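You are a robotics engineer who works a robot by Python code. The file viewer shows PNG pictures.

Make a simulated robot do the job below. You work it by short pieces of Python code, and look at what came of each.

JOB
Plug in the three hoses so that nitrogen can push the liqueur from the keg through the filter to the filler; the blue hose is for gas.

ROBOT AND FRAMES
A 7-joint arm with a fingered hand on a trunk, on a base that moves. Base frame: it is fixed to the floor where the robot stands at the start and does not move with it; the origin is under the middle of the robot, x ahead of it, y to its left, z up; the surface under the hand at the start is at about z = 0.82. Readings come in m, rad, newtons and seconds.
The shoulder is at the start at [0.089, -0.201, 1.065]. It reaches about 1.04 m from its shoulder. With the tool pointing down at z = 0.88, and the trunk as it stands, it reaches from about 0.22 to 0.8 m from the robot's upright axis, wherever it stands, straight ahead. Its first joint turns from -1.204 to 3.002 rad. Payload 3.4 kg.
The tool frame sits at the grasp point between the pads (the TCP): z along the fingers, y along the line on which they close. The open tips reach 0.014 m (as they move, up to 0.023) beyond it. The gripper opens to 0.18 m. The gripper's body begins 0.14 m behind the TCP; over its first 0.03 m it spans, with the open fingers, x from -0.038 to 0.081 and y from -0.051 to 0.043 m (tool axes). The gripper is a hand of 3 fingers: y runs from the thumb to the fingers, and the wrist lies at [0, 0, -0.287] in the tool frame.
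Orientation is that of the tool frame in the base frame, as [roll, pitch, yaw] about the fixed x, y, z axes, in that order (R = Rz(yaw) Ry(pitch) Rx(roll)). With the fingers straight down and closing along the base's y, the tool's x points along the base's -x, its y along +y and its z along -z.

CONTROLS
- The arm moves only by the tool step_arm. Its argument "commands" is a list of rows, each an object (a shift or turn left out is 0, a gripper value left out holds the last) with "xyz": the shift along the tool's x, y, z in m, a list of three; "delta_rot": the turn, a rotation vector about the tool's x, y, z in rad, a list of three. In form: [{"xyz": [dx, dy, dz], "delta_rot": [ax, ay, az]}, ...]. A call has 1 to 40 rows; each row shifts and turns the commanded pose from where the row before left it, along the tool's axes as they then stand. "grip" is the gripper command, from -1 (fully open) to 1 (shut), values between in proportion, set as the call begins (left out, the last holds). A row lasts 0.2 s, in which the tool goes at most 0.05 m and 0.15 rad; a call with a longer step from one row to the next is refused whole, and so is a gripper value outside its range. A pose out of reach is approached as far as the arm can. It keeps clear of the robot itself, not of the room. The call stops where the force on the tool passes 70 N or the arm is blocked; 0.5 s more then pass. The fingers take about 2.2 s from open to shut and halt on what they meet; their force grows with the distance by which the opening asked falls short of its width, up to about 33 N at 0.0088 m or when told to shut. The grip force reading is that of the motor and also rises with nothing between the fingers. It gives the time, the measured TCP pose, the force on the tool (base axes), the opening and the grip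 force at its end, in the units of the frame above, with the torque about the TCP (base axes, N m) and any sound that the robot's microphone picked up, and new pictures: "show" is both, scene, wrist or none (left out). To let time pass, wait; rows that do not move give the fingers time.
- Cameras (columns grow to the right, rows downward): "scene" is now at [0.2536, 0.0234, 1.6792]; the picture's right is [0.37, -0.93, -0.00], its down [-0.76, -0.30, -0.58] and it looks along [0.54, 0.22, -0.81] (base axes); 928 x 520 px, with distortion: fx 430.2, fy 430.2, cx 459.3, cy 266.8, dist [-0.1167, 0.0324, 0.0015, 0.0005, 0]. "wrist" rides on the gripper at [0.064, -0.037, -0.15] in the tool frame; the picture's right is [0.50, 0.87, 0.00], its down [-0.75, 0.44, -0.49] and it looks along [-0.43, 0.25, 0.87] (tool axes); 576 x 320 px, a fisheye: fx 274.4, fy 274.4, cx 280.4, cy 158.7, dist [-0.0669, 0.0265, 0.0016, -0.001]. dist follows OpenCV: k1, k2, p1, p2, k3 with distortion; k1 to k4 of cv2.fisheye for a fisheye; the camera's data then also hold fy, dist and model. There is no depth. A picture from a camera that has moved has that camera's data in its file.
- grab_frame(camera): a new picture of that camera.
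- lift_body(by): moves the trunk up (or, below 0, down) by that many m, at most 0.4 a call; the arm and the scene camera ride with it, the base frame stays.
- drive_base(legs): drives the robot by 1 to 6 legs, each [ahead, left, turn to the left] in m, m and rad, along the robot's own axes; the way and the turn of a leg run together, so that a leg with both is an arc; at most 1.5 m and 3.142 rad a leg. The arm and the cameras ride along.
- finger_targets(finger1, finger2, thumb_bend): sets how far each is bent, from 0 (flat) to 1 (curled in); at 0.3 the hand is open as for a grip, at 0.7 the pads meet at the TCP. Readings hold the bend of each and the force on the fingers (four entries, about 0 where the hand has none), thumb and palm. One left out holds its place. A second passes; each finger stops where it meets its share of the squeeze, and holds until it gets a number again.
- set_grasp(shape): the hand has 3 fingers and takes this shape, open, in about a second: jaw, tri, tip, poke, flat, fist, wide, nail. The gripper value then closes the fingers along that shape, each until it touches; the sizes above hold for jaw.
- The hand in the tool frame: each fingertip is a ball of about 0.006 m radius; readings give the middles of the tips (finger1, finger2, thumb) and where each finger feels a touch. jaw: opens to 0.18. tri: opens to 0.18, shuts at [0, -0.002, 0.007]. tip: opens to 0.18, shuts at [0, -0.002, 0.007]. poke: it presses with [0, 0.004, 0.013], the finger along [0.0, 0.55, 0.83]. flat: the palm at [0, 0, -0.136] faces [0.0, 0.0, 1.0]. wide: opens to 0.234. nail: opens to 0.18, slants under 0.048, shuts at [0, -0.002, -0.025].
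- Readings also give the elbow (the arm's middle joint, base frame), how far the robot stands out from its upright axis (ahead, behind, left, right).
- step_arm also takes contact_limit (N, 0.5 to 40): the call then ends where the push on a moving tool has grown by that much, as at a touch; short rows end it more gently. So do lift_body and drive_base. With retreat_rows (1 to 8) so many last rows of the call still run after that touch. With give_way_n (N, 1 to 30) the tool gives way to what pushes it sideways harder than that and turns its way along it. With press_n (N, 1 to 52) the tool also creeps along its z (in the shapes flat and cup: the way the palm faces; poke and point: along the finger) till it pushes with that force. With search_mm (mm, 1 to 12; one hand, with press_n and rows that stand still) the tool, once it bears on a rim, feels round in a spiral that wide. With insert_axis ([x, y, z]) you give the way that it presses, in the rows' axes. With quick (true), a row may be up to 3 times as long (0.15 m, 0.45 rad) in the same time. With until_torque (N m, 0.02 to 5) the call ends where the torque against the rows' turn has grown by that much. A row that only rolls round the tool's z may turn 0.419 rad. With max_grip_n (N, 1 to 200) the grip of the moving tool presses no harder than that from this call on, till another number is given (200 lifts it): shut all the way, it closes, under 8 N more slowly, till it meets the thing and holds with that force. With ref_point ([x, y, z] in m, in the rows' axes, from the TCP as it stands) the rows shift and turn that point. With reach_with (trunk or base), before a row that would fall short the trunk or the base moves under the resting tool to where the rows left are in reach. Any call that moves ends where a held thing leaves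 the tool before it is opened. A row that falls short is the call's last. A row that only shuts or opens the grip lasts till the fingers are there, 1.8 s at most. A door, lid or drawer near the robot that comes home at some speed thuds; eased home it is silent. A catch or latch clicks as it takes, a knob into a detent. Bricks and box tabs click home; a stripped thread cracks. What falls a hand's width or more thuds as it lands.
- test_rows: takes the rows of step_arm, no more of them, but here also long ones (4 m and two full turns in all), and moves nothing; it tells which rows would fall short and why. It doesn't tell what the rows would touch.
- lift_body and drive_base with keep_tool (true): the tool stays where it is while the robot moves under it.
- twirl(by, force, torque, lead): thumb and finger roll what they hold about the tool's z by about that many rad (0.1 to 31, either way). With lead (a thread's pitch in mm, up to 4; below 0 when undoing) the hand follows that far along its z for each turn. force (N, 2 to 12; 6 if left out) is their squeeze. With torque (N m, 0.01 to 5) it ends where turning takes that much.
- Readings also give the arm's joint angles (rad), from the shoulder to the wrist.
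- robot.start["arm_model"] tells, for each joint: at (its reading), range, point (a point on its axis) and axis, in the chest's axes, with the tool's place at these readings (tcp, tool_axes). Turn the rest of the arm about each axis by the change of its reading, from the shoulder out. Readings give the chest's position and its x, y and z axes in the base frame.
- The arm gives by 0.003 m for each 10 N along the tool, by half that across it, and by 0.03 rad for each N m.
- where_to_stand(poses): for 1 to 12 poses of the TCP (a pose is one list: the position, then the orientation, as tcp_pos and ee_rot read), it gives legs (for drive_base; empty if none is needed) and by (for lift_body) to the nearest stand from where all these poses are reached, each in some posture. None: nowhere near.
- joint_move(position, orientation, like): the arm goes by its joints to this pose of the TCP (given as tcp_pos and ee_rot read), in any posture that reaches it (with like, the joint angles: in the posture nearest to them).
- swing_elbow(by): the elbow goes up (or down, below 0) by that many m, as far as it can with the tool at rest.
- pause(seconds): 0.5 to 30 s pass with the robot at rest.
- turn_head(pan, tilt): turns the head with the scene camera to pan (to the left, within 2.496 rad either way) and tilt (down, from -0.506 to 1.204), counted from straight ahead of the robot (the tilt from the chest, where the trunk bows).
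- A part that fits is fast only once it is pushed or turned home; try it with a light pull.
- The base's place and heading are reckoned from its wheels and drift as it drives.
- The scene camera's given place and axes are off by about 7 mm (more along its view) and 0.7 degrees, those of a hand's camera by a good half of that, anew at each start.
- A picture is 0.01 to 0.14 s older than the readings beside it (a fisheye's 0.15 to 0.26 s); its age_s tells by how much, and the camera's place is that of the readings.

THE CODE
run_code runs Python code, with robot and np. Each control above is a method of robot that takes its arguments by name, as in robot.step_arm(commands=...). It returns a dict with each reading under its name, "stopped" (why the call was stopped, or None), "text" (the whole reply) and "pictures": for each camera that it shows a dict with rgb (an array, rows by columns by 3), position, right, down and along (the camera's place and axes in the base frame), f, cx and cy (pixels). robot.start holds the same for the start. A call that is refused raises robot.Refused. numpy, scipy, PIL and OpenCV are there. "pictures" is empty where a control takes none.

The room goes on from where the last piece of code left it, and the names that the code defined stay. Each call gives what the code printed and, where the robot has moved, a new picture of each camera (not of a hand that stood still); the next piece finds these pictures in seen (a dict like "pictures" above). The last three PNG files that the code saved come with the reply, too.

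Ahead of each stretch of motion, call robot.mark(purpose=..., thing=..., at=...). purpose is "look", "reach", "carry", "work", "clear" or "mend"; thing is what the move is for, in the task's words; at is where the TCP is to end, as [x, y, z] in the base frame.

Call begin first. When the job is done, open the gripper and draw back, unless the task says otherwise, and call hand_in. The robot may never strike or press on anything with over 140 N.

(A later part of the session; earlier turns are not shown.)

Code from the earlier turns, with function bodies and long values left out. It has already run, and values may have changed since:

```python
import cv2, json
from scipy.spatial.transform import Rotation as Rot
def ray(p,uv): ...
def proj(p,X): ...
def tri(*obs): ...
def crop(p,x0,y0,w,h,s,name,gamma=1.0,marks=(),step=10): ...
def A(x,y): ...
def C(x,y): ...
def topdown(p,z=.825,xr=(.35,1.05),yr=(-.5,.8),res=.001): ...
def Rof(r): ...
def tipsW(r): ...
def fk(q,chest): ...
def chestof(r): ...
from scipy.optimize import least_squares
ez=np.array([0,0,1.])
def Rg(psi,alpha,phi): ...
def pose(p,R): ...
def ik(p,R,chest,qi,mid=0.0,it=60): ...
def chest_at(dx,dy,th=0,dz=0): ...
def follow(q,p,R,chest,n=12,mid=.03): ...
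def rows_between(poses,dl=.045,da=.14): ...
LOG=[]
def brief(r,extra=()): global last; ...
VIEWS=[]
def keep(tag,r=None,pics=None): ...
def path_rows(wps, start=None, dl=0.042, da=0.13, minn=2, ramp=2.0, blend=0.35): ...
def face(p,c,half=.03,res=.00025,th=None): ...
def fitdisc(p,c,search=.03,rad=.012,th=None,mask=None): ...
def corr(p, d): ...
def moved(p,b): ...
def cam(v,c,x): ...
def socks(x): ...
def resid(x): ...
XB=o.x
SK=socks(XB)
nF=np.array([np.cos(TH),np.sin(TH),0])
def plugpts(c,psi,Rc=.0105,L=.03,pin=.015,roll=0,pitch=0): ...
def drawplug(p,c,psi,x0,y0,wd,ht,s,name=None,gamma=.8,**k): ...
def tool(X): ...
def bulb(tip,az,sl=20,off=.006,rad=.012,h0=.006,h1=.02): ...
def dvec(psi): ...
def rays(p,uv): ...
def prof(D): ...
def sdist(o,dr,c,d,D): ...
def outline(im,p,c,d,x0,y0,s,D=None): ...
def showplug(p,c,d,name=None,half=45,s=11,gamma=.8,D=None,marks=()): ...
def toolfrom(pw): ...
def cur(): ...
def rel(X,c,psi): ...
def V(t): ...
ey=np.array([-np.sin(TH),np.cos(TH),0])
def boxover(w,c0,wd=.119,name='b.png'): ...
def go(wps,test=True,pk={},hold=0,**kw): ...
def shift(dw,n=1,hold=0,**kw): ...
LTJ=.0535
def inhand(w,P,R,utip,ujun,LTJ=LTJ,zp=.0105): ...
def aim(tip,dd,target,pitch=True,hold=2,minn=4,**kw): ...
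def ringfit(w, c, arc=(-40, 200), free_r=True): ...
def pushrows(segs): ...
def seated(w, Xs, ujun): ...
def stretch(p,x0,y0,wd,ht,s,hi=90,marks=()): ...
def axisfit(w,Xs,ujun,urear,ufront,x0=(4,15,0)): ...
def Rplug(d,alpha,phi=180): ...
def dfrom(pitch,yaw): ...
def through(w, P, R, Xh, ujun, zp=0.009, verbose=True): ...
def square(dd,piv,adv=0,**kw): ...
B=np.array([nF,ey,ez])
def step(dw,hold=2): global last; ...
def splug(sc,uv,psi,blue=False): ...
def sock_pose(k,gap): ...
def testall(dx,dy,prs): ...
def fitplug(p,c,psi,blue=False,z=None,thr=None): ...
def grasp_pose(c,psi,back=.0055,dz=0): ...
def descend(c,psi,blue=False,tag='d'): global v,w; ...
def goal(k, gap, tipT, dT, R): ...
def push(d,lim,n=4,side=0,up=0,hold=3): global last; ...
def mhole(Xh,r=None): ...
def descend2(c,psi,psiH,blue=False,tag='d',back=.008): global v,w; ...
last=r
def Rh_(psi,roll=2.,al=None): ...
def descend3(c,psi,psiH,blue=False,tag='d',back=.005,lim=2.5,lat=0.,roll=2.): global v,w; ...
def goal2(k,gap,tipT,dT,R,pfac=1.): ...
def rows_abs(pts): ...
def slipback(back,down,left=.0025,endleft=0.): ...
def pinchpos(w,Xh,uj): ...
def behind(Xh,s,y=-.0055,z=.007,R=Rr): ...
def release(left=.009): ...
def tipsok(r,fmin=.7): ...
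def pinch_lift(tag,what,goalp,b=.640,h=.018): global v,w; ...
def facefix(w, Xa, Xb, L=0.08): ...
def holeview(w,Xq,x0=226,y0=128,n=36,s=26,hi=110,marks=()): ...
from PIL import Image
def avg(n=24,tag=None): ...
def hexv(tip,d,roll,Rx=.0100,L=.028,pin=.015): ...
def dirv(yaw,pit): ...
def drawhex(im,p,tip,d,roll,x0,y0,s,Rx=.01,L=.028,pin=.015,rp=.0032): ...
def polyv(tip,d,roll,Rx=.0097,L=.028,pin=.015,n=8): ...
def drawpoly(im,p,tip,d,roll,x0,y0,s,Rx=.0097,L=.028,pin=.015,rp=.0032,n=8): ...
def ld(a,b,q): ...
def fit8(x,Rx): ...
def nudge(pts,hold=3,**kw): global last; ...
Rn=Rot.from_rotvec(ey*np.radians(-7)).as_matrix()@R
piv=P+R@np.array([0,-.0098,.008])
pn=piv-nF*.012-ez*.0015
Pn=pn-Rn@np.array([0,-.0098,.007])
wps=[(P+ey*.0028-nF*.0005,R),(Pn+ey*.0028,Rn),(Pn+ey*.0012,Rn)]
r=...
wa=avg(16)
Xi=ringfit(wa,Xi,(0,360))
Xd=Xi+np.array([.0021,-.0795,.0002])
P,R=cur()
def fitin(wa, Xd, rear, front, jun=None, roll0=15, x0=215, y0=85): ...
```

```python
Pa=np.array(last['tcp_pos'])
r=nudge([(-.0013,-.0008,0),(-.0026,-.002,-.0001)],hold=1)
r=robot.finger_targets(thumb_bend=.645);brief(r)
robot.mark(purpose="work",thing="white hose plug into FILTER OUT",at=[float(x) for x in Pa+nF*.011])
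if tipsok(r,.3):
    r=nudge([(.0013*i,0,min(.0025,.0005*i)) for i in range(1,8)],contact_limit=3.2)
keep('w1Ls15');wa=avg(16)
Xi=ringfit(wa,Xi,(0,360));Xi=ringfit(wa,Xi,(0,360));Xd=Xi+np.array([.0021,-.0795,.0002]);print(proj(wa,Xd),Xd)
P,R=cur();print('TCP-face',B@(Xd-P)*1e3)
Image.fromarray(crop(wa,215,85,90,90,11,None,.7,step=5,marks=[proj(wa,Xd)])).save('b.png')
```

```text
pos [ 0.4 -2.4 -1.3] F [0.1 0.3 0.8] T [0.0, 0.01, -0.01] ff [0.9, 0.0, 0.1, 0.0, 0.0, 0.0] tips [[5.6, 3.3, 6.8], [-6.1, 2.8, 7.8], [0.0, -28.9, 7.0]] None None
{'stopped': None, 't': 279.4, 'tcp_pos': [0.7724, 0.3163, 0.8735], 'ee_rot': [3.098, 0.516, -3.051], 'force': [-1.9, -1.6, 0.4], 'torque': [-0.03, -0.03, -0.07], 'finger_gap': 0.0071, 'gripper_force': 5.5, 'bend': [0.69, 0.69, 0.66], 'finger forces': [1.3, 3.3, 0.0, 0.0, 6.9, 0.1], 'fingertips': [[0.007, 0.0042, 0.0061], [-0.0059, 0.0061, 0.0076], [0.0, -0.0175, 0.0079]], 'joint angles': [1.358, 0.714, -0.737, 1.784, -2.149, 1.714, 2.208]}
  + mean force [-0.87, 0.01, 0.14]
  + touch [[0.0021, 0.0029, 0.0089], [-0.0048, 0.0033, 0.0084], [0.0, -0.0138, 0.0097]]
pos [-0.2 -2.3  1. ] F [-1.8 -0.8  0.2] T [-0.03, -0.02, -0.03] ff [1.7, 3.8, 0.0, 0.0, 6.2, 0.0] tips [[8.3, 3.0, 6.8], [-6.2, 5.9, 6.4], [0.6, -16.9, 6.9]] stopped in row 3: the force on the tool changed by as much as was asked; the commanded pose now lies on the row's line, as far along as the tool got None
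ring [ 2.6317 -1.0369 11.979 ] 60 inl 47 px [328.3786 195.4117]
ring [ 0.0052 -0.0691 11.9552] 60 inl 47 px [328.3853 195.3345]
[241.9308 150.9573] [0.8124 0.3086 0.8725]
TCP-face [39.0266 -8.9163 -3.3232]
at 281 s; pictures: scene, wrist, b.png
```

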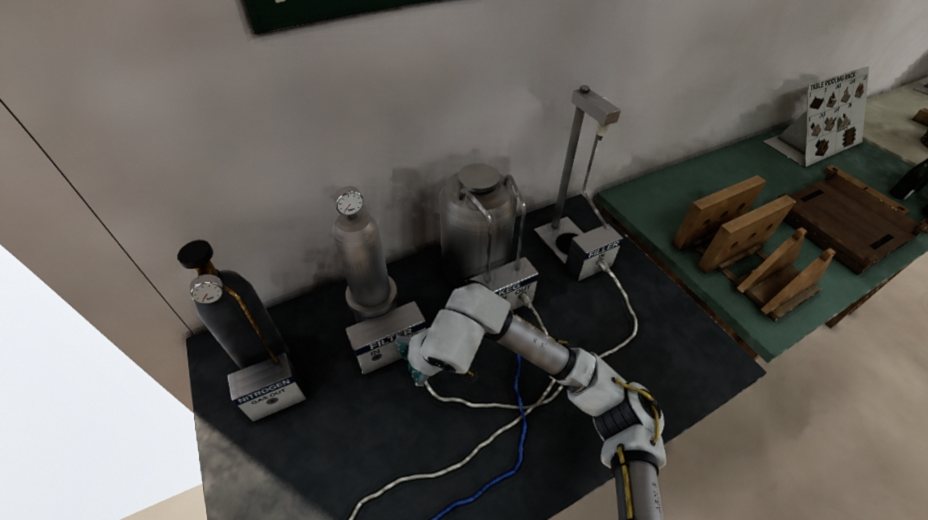

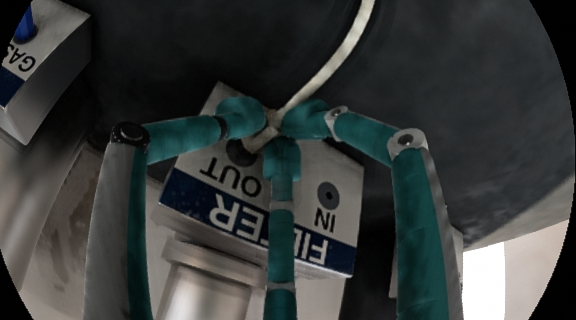

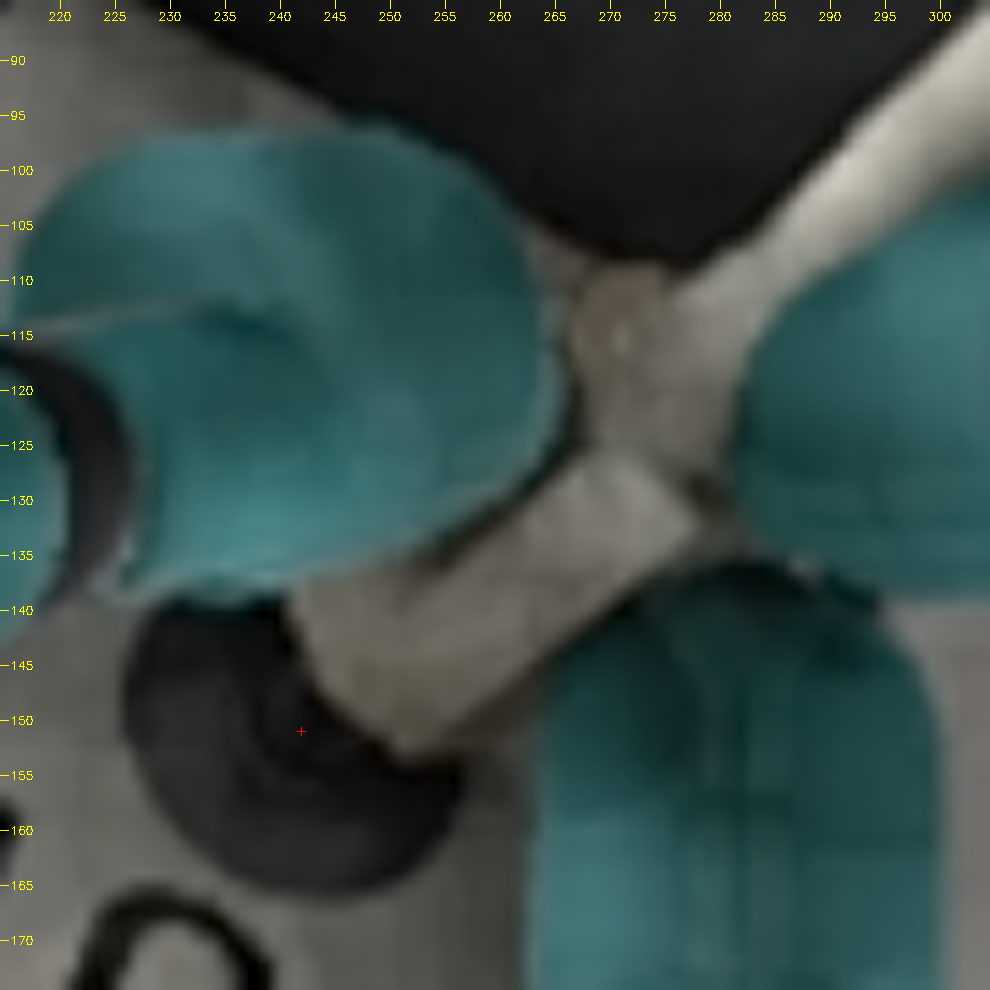

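```python
tp,dd,m=fitin(wa,Xd,{0:(277.5,132.5),7:(268,125.5),5:(268.5,108.7)},{0:(252,153.7),7:(243,147),6:(240.5,138.5)})
mhole(Xd)
```

```text
depth,yaw,pitch,roll,dy,dz [ 2.  -5.   7.1 12.2  0.3 -0.1] cost 1.44 axis at x=0 [ 0.  -6.4  8.5] behind centre 7.7
M about hole [-0.025 -0.019  0.018]
at 281 s; pictures: a.png
```

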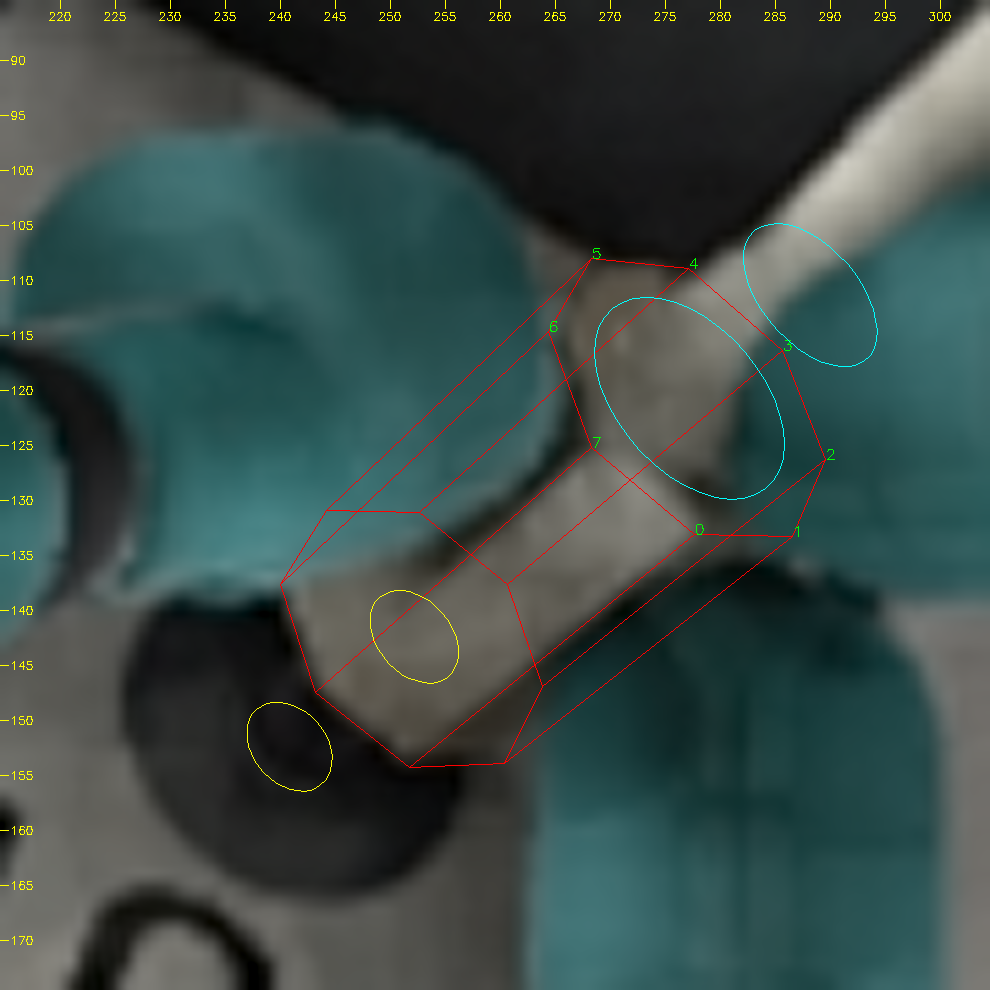

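```python
P,R=cur()
wps=[]
for s_ in(.5,1.):
    Q=Rot.from_rotvec(ez*np.radians(5*s_)).as_matrix();wps.append((Xd+Q@(P-Xd)+ez*.0036*s_,Q@R))
r=go(wps,pk=dict(dl=.002,da=.03,ramp=0),hold=2)
print('F',B@np.array(r['mean force']));mhole(Xd)
r=nudge([(.0012*i,0,0) for i in range(1,7)],contact_limit=3.2)
mhole(Xd)
keep('w1Ls16');wa=avg(16)
Xi=ringfit(wa,Xi,(0,360));Xi=ringfit(wa,Xi,(0,360));Xd=Xi+np.array([.0021,-.0795,.0002]);print(proj(wa,Xd),Xd)
P,R=cur();print('TCP-face',B@(Xd-P)*1e3)
Image.fromarray(crop(wa,215,85,90,90,11,None,.7,step=5,marks=[proj(wa,Xd)])).save('b.png')
```

```text
{'stopped': None, 't': 281.8, 'tcp_pos': [0.7703, 0.3139, 0.8797], 'ee_rot': [3.093, 0.516, -2.96], 'force': [-0.4, -0.1, -0.2], 'torque': [-0.01, -0.03, -0.04], 'finger_gap': 0.0057, 'gripper_force': 4.3, 'bend': [0.69, 0.7, 0.66], 'finger forces': [1.2, 3.0, 0.1, 0.0, 5.2, 0.0], 'fingertips': [[0.0069, 0.0032, 0.0072], [-0.0062, 0.0059, 0.0064], [0.0002, -0.0157, 0.0073]], 'joint angles': [1.353, 0.737, -0.721, 1.768, -2.094, 1.682, 2.101]}
  + mean force [-0.96, -0.58, -0.21]
  + touch [[0.0029, 0.002, 0.0095], [-0.0061, 0.0015, 0.0132], [-0.0006, -0.0129, 0.0094]]
  + joints allow a turn about the tool's z of [1.222, -5.236]
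rows 4 err mm [-2.3421  0.8338  0.2883] deg [0.1071 0.138  0.1911]
F [-0.9747 -0.5549 -0.21  ]
M about hole [-0.008 -0.046 -0.01 ]
pos [ 1.1 -5.1  4. ] F [-1.6  0.2 -0.4] T [0.01, -0.05, -0.04] ff [1.7, 3.5, 0.0, 0.0, 5.3, 0.0] tips [[7.4, 3.6, 6.1], [-5.1, 4.5, 6.7], [0.2, -15.7, 7.3]] stopped in row 4: the force on the tool changed by as much as was asked; the commanded pose now lies on the row's line, as far along as the tool got None
M about hole [ 0.004 -0.077 -0.038]
ring [-0.6564 -0.0201 11.9996] 60 inl 39 px [324.0584 193.6057]
ring [ 0.022   0.0372 12.0021] 60 inl 44 px [324.0339 193.6342]
[243.7963 146.5606] [0.8124 0.3092 0.8725]
TCP-face [38.0657 -5.6833 -6.3122]
at 283 s; pictures: scene, wrist, b.png
```

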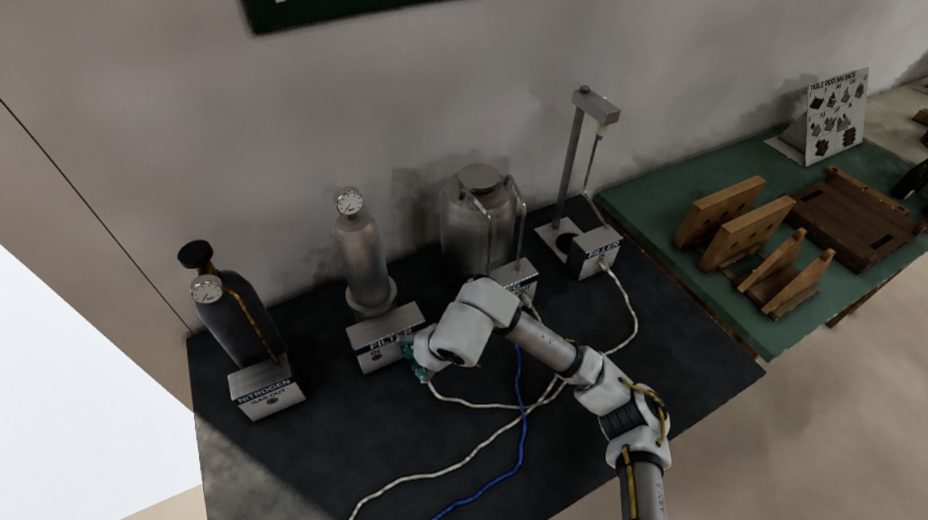

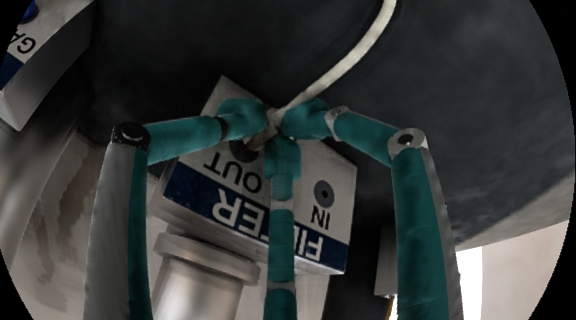

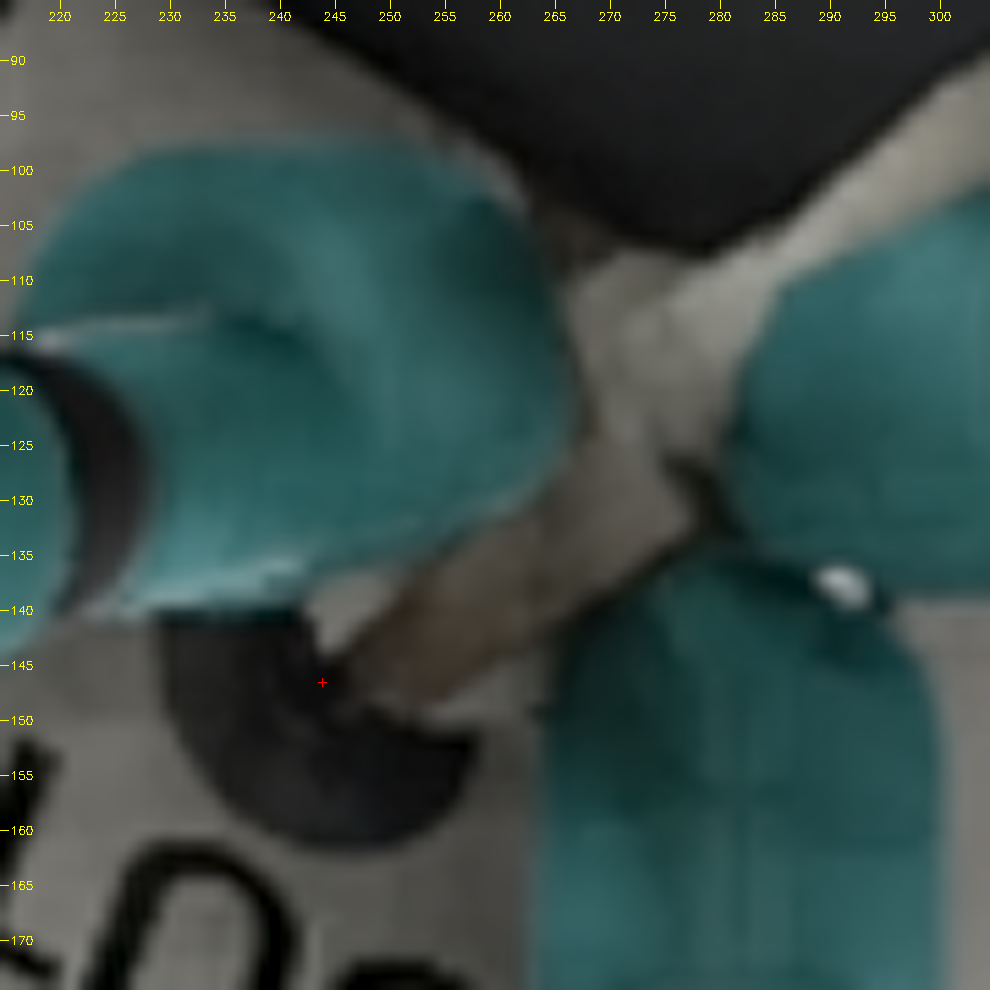

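```python
tp,dd,m=fitin(wa,Xd,{0:(277.5,132),7:(269.5,124),5:(270,107.3)},{0:(253.5,150.3),7:(244.3,144.3)})
for t0,t1 in (('bRs2','bRpull'),('w2Rs','w2Rs8')):
    a,b=V(t0)['r']['t'],V(t1)['r']['t']
    for q in LOG:
        if a<=q['t']<=b:
            tg=[x['tag'] for x in VIEWS if x['r']['t']==q['t']]
            print(q['t'],(B@np.array(q['tcp_pos'])*1e3).round(1),'F',(B@np.array(q.get('mean force',q['force']))).round(1),q['finger forces'],(q['stopped'] or '')[:16],q.get('heard'),tg)
    print()
```

```text
depth,yaw,pitch,roll,dy,dz [ 2.  -0.   2.6 12.   0.2 -0.1] cost 1.87 axis at x=0 [ 0.  -6.7  8.8] behind centre 5.6
195.2 [765.5  89.9 879.5] F [-0.1  0.  -0.8] [4.0, 2.8, 0.0, 0.0, 5.9, 0.0]  None ['bRs2']
196.9 [779.1  87.4 882.2] F [ 0.5 -0.1 -0.4] [4.1, 2.6, 0.0, 0.0, 5.9, 0.0]  None ['bRs3']
199.0 [788.1  86.9 878.8] F [-1.5 -0.9 -0.4] [4.1, 2.6, 0.0, 0.0, 6.0, 0.1] stopped in row 8 None ['bRs4']
200.2 [789.5  85.4 878.8] F [ 1.7  0.1 -0.6] [4.1, 2.6, 0.0, 0.0, 6.0, 0.0] stopped in row 4 None ['bRs5']
201.6 [789.1  86.9 879.9] F [ 0.3  1.1 -0.5] [1.6, 0.1, 0.0, 0.0, 0.1, 0.0]  None []
203.4 [782.8  86.2 878.3] F [0.1 0.8 0.1] [1.4, 0.0, 0.0, 0.0, 0.0, 0.0]  None ['bRs6']
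204.4 [781.5  83.9 877.6] F [-1.9 -0.9 -0. ] [5.0, 10.1, 0.0, 0.0, 18.4, 0.1]  None ['bRs7']
206.3 [782.8  83.1 879. ] F [-13.1  -0.5   1.8] [8.0, 13.6, 0.0, 0.0, 19.1, 0.0] stopped in row 7 None ['bRs8']
208.0 [785.5  80.8 879.1] F [-3.4  2.7  0.3] [6.0, 14.9, 0.0, 0.0, 15.3, 0.0]  None ['bRs9']
209.8 [792.9  80.  881.9] F [-13.9   1.9   3.4] [8.3, 10.0, 0.0, 0.0, 7.0, 0.0]  None ['bRs10']
211.4 [796.   79.7 880.4] F [-5.3  7.7  4. ] [9.2, 0.1, 0.0, 0.0, 0.1, 0.0]  snap []
212.4 [791.3  85.8 880.6] F [1.8 3.9 2.9] [3.3, 0.0, 0.1, 0.0, 0.0, 0.0]  None []
214.1 [767.7  83.1 878.8] F [0.  0.7 0.2] [0.0, 0.1, 0.0, 0.1, 0.0, 0.1]  None ['bRs11']
215.7 [795.1  87.7 877. ] F [-0.6  1.3  0.2] [1.8, 2.0, 0.0, 0.1, 0.0, 0.1]  None []
217.1 [795.4  87.3 875.3] F [-1.6  0.7  1. ] [5.8, 4.0, 0.0, 0.0, 7.7, 0.0]  None ['bRs12']
218.7 [790.4  87.5 877.9] F [ 4.8 -1.5  1.4] [5.2, 5.1, 0.0, 0.0, 8.1, 0.0]  None ['bRpull']

117.7 [765.3   3.4 881.8] F [ 0.4 -0.4 -0.1] [8.7, 11.2, 0.0, 0.0, 19.9, 0.1]  None ['w2Rs']
119.5 [778.6   2.3 884.7] F [-0.  -0.  -0.4] [8.8, 11.1, 0.0, 0.0, 20.0, 0.0]  None ['w2Rs2']
121.3 [786.1   3.4 881.5] F [0.2 0.3 0.1] [8.2, 10.9, 0.0, 0.1, 17.4, 0.0]  None ['w2Rs3']
123.1 [787.    6.9 879.4] F [-0.8  0.7  0.1] [8.1, 9.5, 0.1, 0.0, 16.2, 0.1]  None ['w2Rs4']
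124.7 [793.6   8.8 880.5] F [-2.7  1.1  0.3] [8.0, 9.9, 0.1, 0.0, 16.2, 0.0]  None ['w2Rs5']
126.1 [795.3   6.5 879.3] F [-3.  -1.3  0.1] [8.6, 8.1, 0.1, 0.0, 17.7, 0.0]  None []
127.5 [797.3   6.4 881.1] F [-11.1   1.3   1.1] [10.1, 11.6, 0.0, 0.1, 20.7, 0.0]  None ['w2Rs6']
128.9 [798.3   8.1 880.4] F [-10.3  -2.3   0.4] [9.6, 10.2, 0.0, 0.0, 21.6, 0.2]  None ['w2Rs7']
130.3 [800.8   9.2 881.3] F [-11.1  -3.   -1.2] [9.4, 10.0, 0.0, 0.0, 21.9, 0.0]  None ['w2Rs8']
at 283 s; pictures: a.png
```

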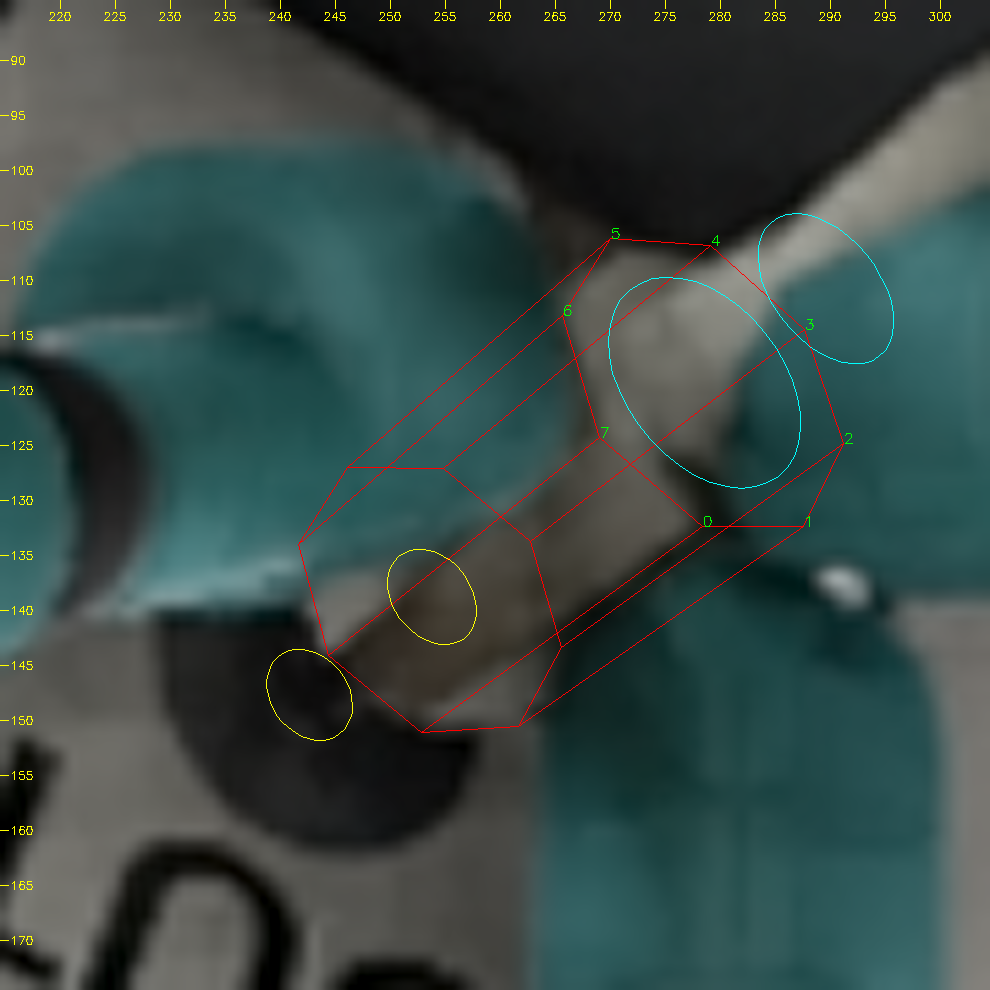

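```python
ims=[]
for t in ['bRs4','bRs6','bRs8','bRs11','w2Rs3','w2Rs5','w2Rs8','w2Rs13']:
    ww=cam(V(t),'wrist',XB)
    im=crop(ww,205,85,90,90,5,None,.6);cv2.putText(im,t,(5,430),0,.6,(255,0,0),2);ims.append(im)
Image.fromarray(np.vstack([np.hstack(ims[i:i+4]) for i in range(0,len(ims),4)])).save('a.png')
print(SK)
```

```text
{'Fill': array([ 0.826 , -0.2172,  0.8728]), 'Kout': array([0.8198, 0.0216, 0.8728]), 'Kin': array([0.8178, 0.0995, 0.8728]), 'Fout': array([0.8123, 0.3109, 0.8728]), 'Fin': array([0.8103, 0.3908, 0.8728]), 'N2': array([0.8043, 0.62  , 0.8728])}
at 283 s; pictures: a.png
```

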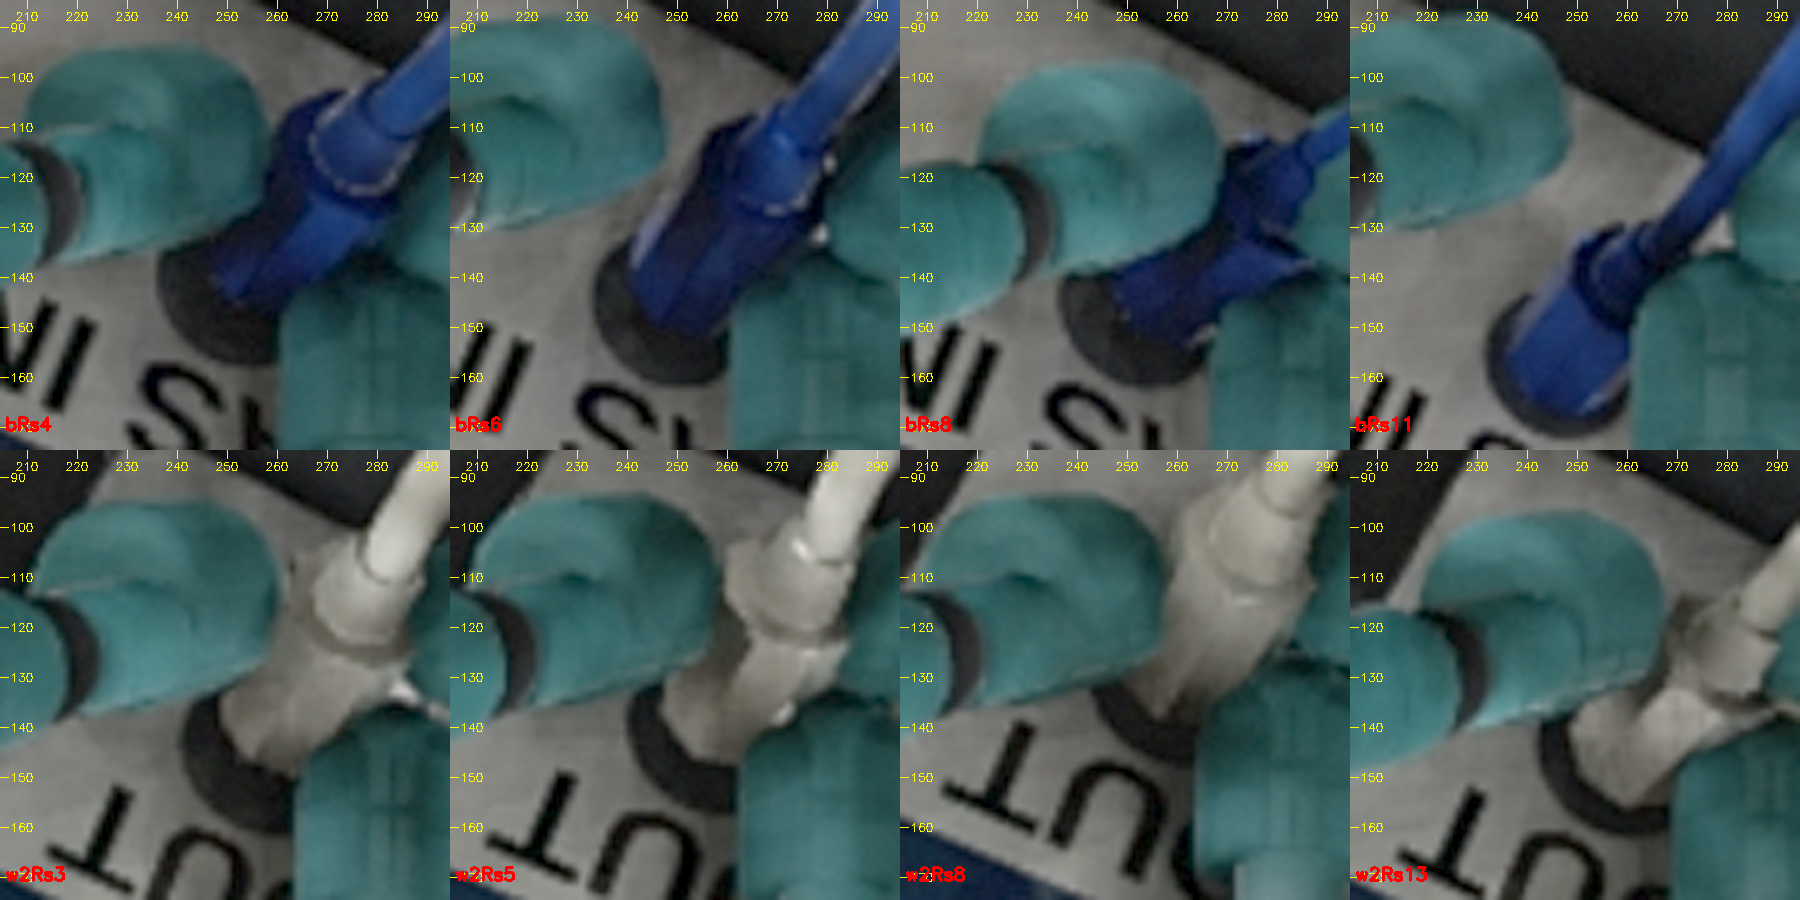

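```python
pts=[(.0003,0,.0012),(.0006,0,.0026),(.001,.0012,.002),(.0014,0,.001),(.0018,-.0012,.002),(.0022,0,.0026),(.0026,0,.0018)]
r=nudge(pts,hold=4);mhole(Xd);print(r.get('touch'))
def look(tag,n=16,x0=215,y0=85):
    global wa,Xi,Xd,P,R
    keep(tag);wa=avg(n)
    Xi=ringfit(wa,Xi,(0,360));Xi=ringfit(wa,Xi,(0,360));Xd=Xi+OFF;print(proj(wa,Xd),Xd)
    P,R=cur();print('TCP-face',B@(Xd-P)*1e3)
    Image.fromarray(crop(wa,x0,y0,90,90,11,None,.7,step=5,marks=[proj(wa,Xd)])).save('b.png')
OFF=np.array([.0021,-.0795,.0002])
look('w1Ls17')
```

```text
pos [-0.  -5.3  5.9] F [-3.4 -0.1  0.1] T [0.01, -0.01, -0.02] ff [2.2, 3.2, 0.0, 0.0, 5.0, 0.1] tips [[7.4, 3.6, 6.1], [-5.1, 4.5, 6.7], [0.2, -15.7, 7.3]] None None
M about hole [ 0.011 -0.037  0.004]
[[0.0043, 0.0023, 0.0085], [-0.0061, 0.0001, 0.0139], [0.0002, -0.0116, 0.0094]]
ring [-0.4217  0.004  11.9297] 60 inl 43 px [324.5539 191.0116]
ring [-0.0006 -0.1086 11.9504] 60 inl 44 px [324.5723 190.8981]
[244.7674 143.4013] [0.8124 0.3097 0.8724]
TCP-face [37.5052 -5.9815 -8.6693]
at 285 s; pictures: scene, wrist, b.png
```

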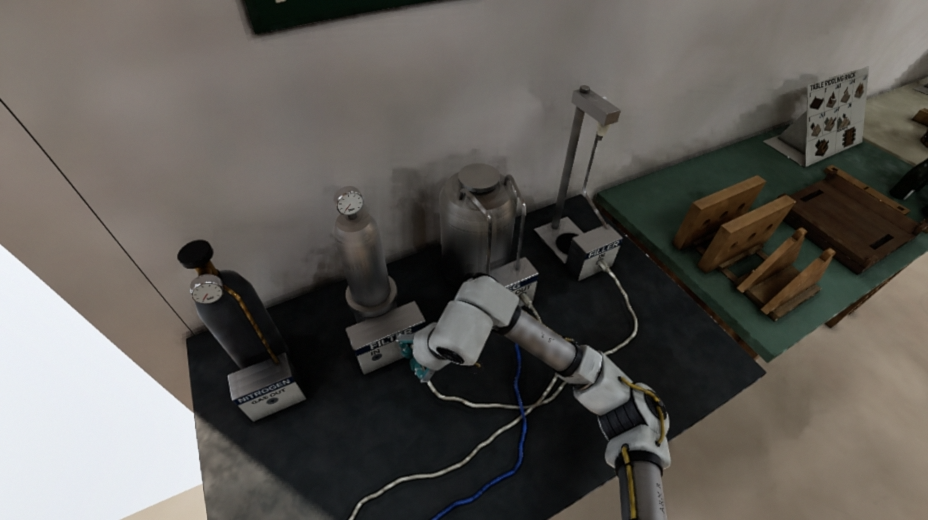

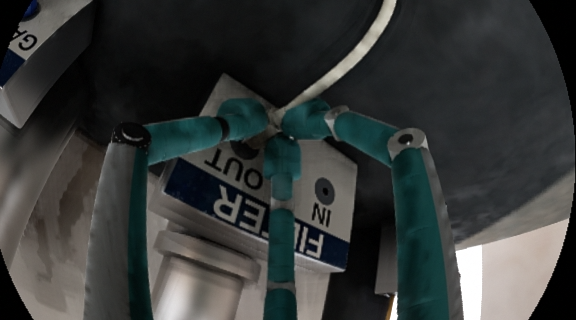

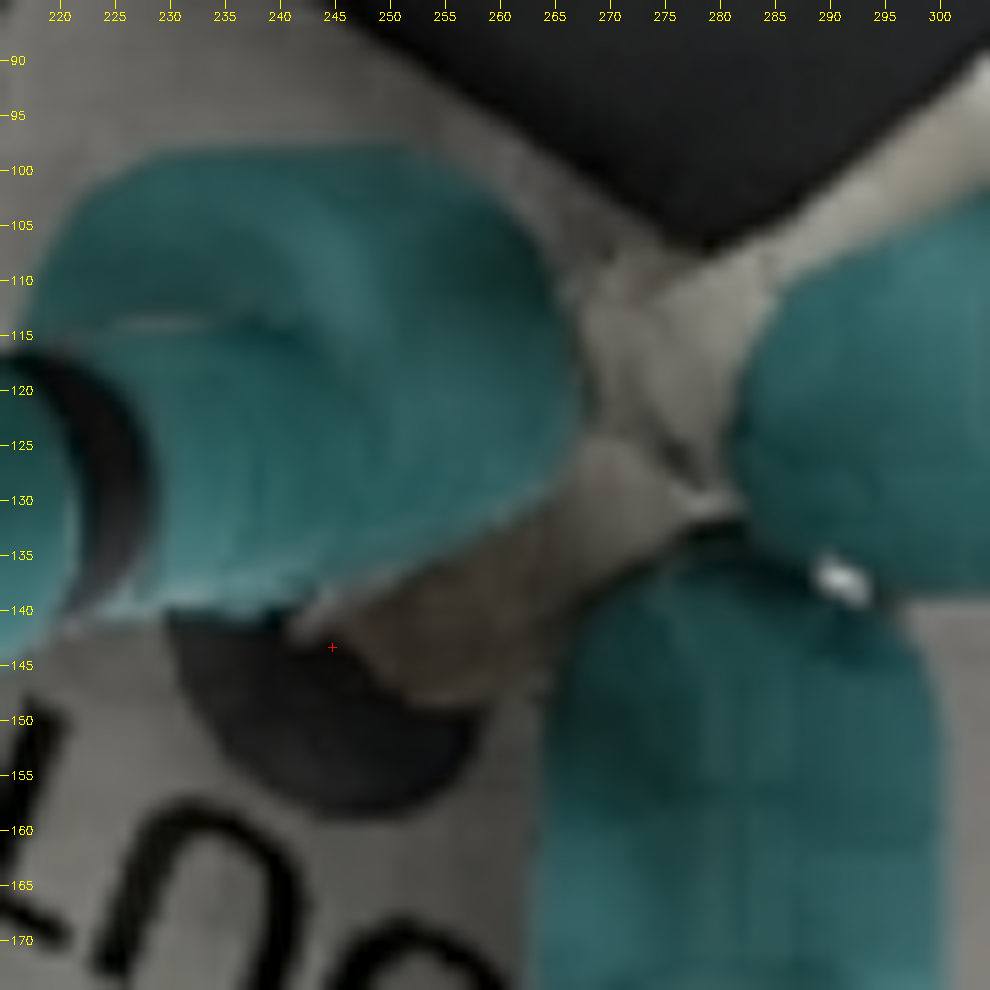

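```python
tp,dd,m=fitin(wa,Xd,{0:(278,131),7:(269,123.8)},{0:(253.5,149.3),7:(244.5,142.3)})
pts=[(.0007,.0007,0),(.0014,0,-.0007),(.0021,-.0007,0),(.003,0,0)]
r=nudge(pts,hold=4);mhole(Xd);print(r.get('touch'))
look('w1Ls18')
```

```text
depth,yaw,pitch,roll,dy,dz [ 2.8  0.2  0.9 15.4  0.   0. ] cost 0.2 axis at x=0 [ 0.  -7.4 10.2] behind centre 5.1
pos [ 2.8 -4.4  5.5] F [-5.6  0.8  0.5] T [0.02, 0.03, 0.05] ff [8.1, 3.7, 0.0, 0.1, 0.0, 0.0] tips [[3.3, 3.0, 7.2], [-11.0, 2.3, 9.0], [0.2, -20.9, 6.8]] None None
M about hole [ 0.017 -0.002  0.06 ]
[[0.0, 0.002, 0.0107], [-0.0118, -0.0014, 0.0144], None]
ring [-0.905   0.0504 12.0038] 60 inl 48 px [324.4846 189.3985]
ring [-0.012   0.0507 12.015 ] 60 inl 43 px [324.4863 189.4576]
[244.6469 141.5541] [0.8124 0.3106 0.8725]
TCP-face [36.5299 -6.7192 -9.3626]
at 287 s; pictures: scene, wrist, a.png, b.png
```

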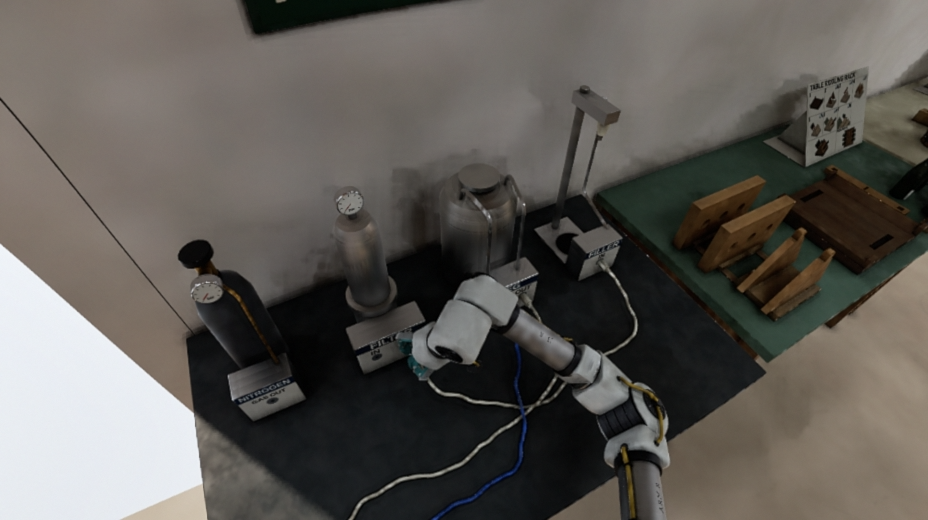

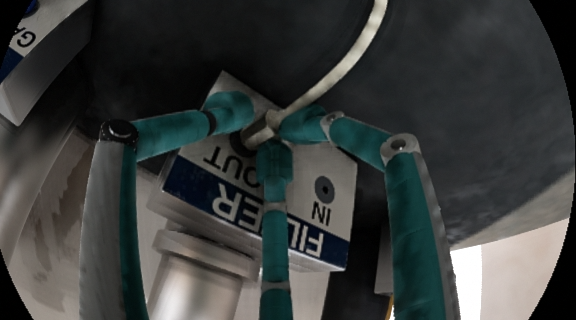

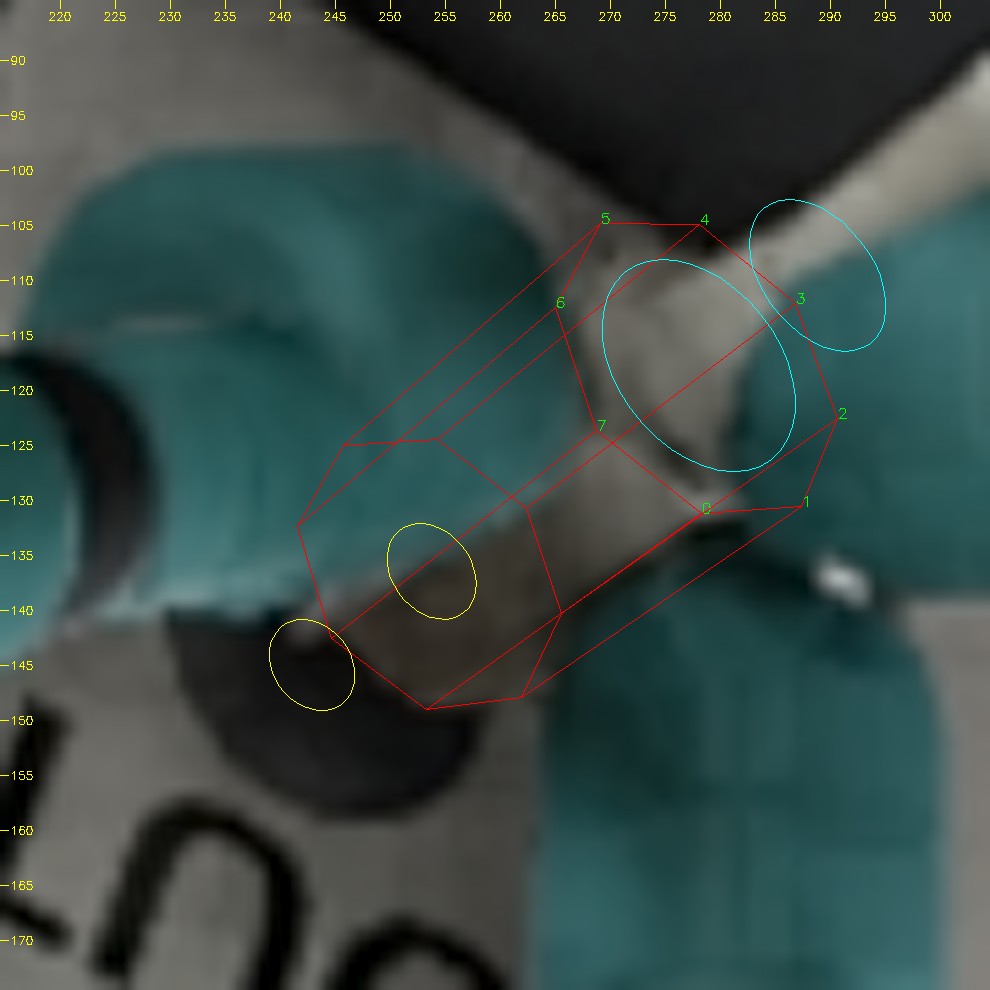

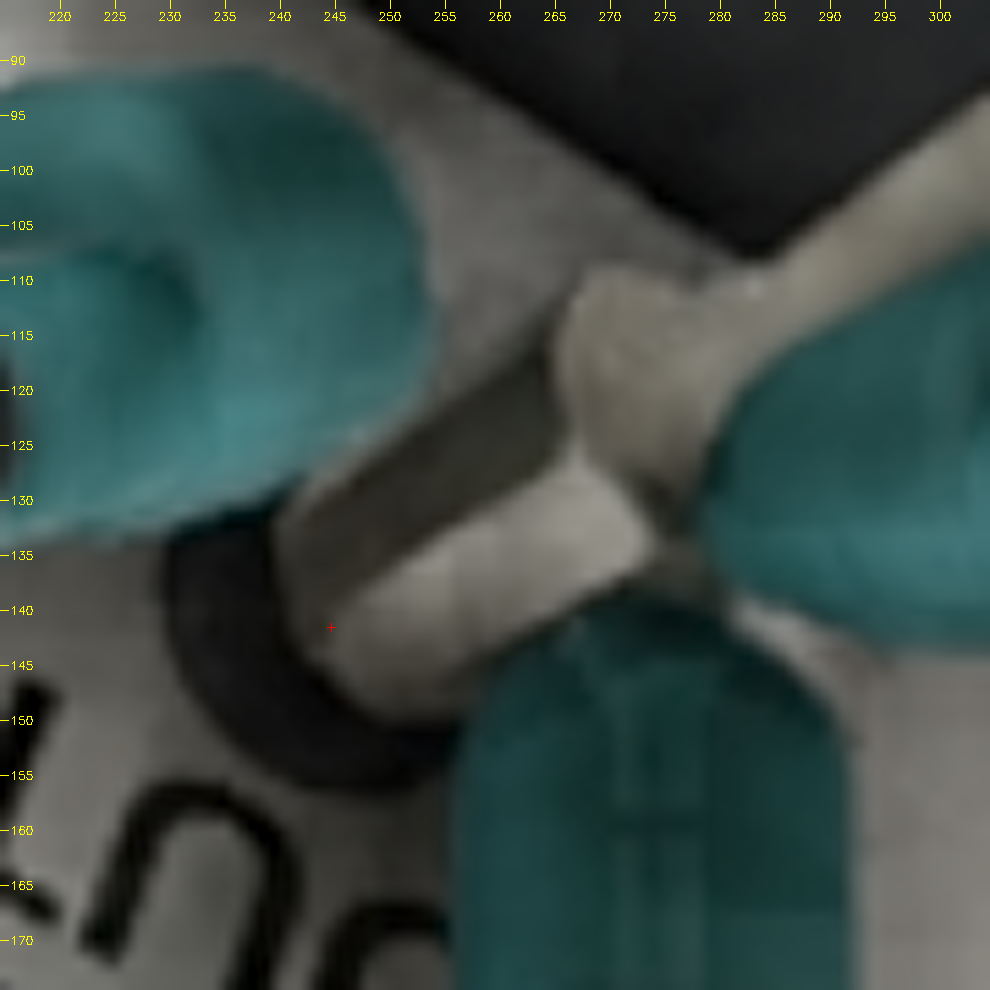

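```python
tp,dd,m=fitin(wa,Xd,{0:(273.5,134.5),7:(267,125.7),6:(264.7,116),5:(268.5,109)},{0:(250,150),7:(241.5,143.5),6:(239.3,133)})
brief(last)
T=P+np.array(last['fingertips'])@R.T
print('tips rel. rear face (along,left,up)',((T-(tp-dd*.043))@B.T*1e3).round(1))
Tt=P+np.array(last['touch'][:2])@R.T;print('touch',((Tt-(tp-dd*.043))@B.T*1e3).round(1))
```

```text
depth,yaw,pitch,roll,dy,dz [ 7.6 -2.8 -0.1 10.4  0.5  0. ] cost 3.26 axis at x=0 [ 0.  -6.2 10.4] behind centre 9.1
{'stopped': None, 't': 287.2, 'tcp_pos': [0.7755, 0.3155, 0.8814], 'ee_rot': [3.092, 0.515, -2.956], 'force': [-7.0, 1.2, -0.5], 'torque': [0.02, 0.03, 0.05], 'finger_gap': 0.0094, 'gripper_force': 5.7, 'bend': [0.71, 0.68, 0.64], 'finger forces': [8.1, 3.7, 0.0, 0.1, 0.0, 0.0], 'fingertips': [[0.0033, 0.003, 0.0072], [-0.011, 0.0023, 0.009], [0.0002, -0.0209, 0.0068]], 'joint angles': [1.361, 0.726, -0.723, 1.751, -2.094, 1.684, 2.089]}
  + mean force [-5.66, 0.63, 0.53]
  + touch [[0.0, 0.002, 0.0107], [-0.0118, -0.0014, 0.0144], None]
  + joints allow a turn about the tool's z of [1.222, -5.236]
tips rel. rear face (along,left,up) [[ -1.2   7.9   1.6]
 [ 12.1   9.5   7. ]
 [  5.7 -15.2   2.4]]
touch [[ 3.5  7.9  0.1]
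 [16.1  6.6  2.6]]
at 287 s; pictures: a.png
```

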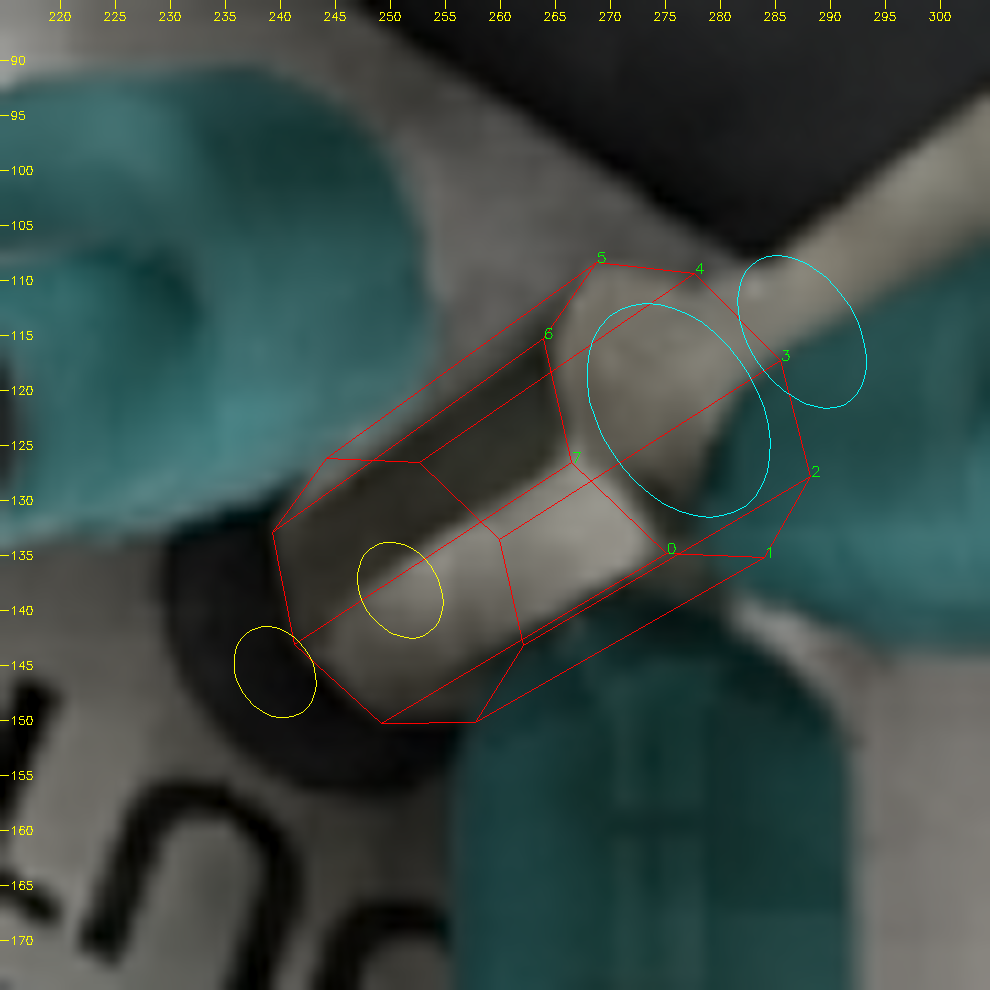

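```python
pts=[(.001,-.0009,0),(.002,-.0018,-.0002),(.0032,-.0024,-.0004),(.0044,-.0026,-.0005),(.0056,-.0026,-.0005),(.0068,-.0026,-.0005)]
r=nudge(pts,hold=3,contact_limit=12);mhole(Xd);print(r.get('touch'))
look('w1Ls19')
```

```text
pos [ 3.6 -7.4  4.5] F [-9.8  1.2  2.6] T [0.01, 0.12, 0.05] ff [15.5, 0.1, 0.1, 0.1, 1.2, 0.1] tips [[3.5, 1.4, 5.7], [8.2, 13.0, 3.6], [-0.3, -20.7, 8.5]] stopped in row 9: the held thing left the tool; the commanded pose is now the measured one None
M about hole [0.011 0.137 0.034]
[[0.0037, 0.0042, 0.0095], None, [-0.0004, -0.0157, 0.0106]]
ring [-0.8866 -2.1943 12.0301] 60 inl 46 px [327.5692 191.5314]
ring [-0.0339 -0.0535 12.0167] 60 inl 49 px [327.6044 191.4922]
[248.8111 143.9286] [0.8124 0.3115 0.8703]
TCP-face [35.2006 -3.4284 -9.0409]
at 290 s; pictures: scene, wrist, b.png
```

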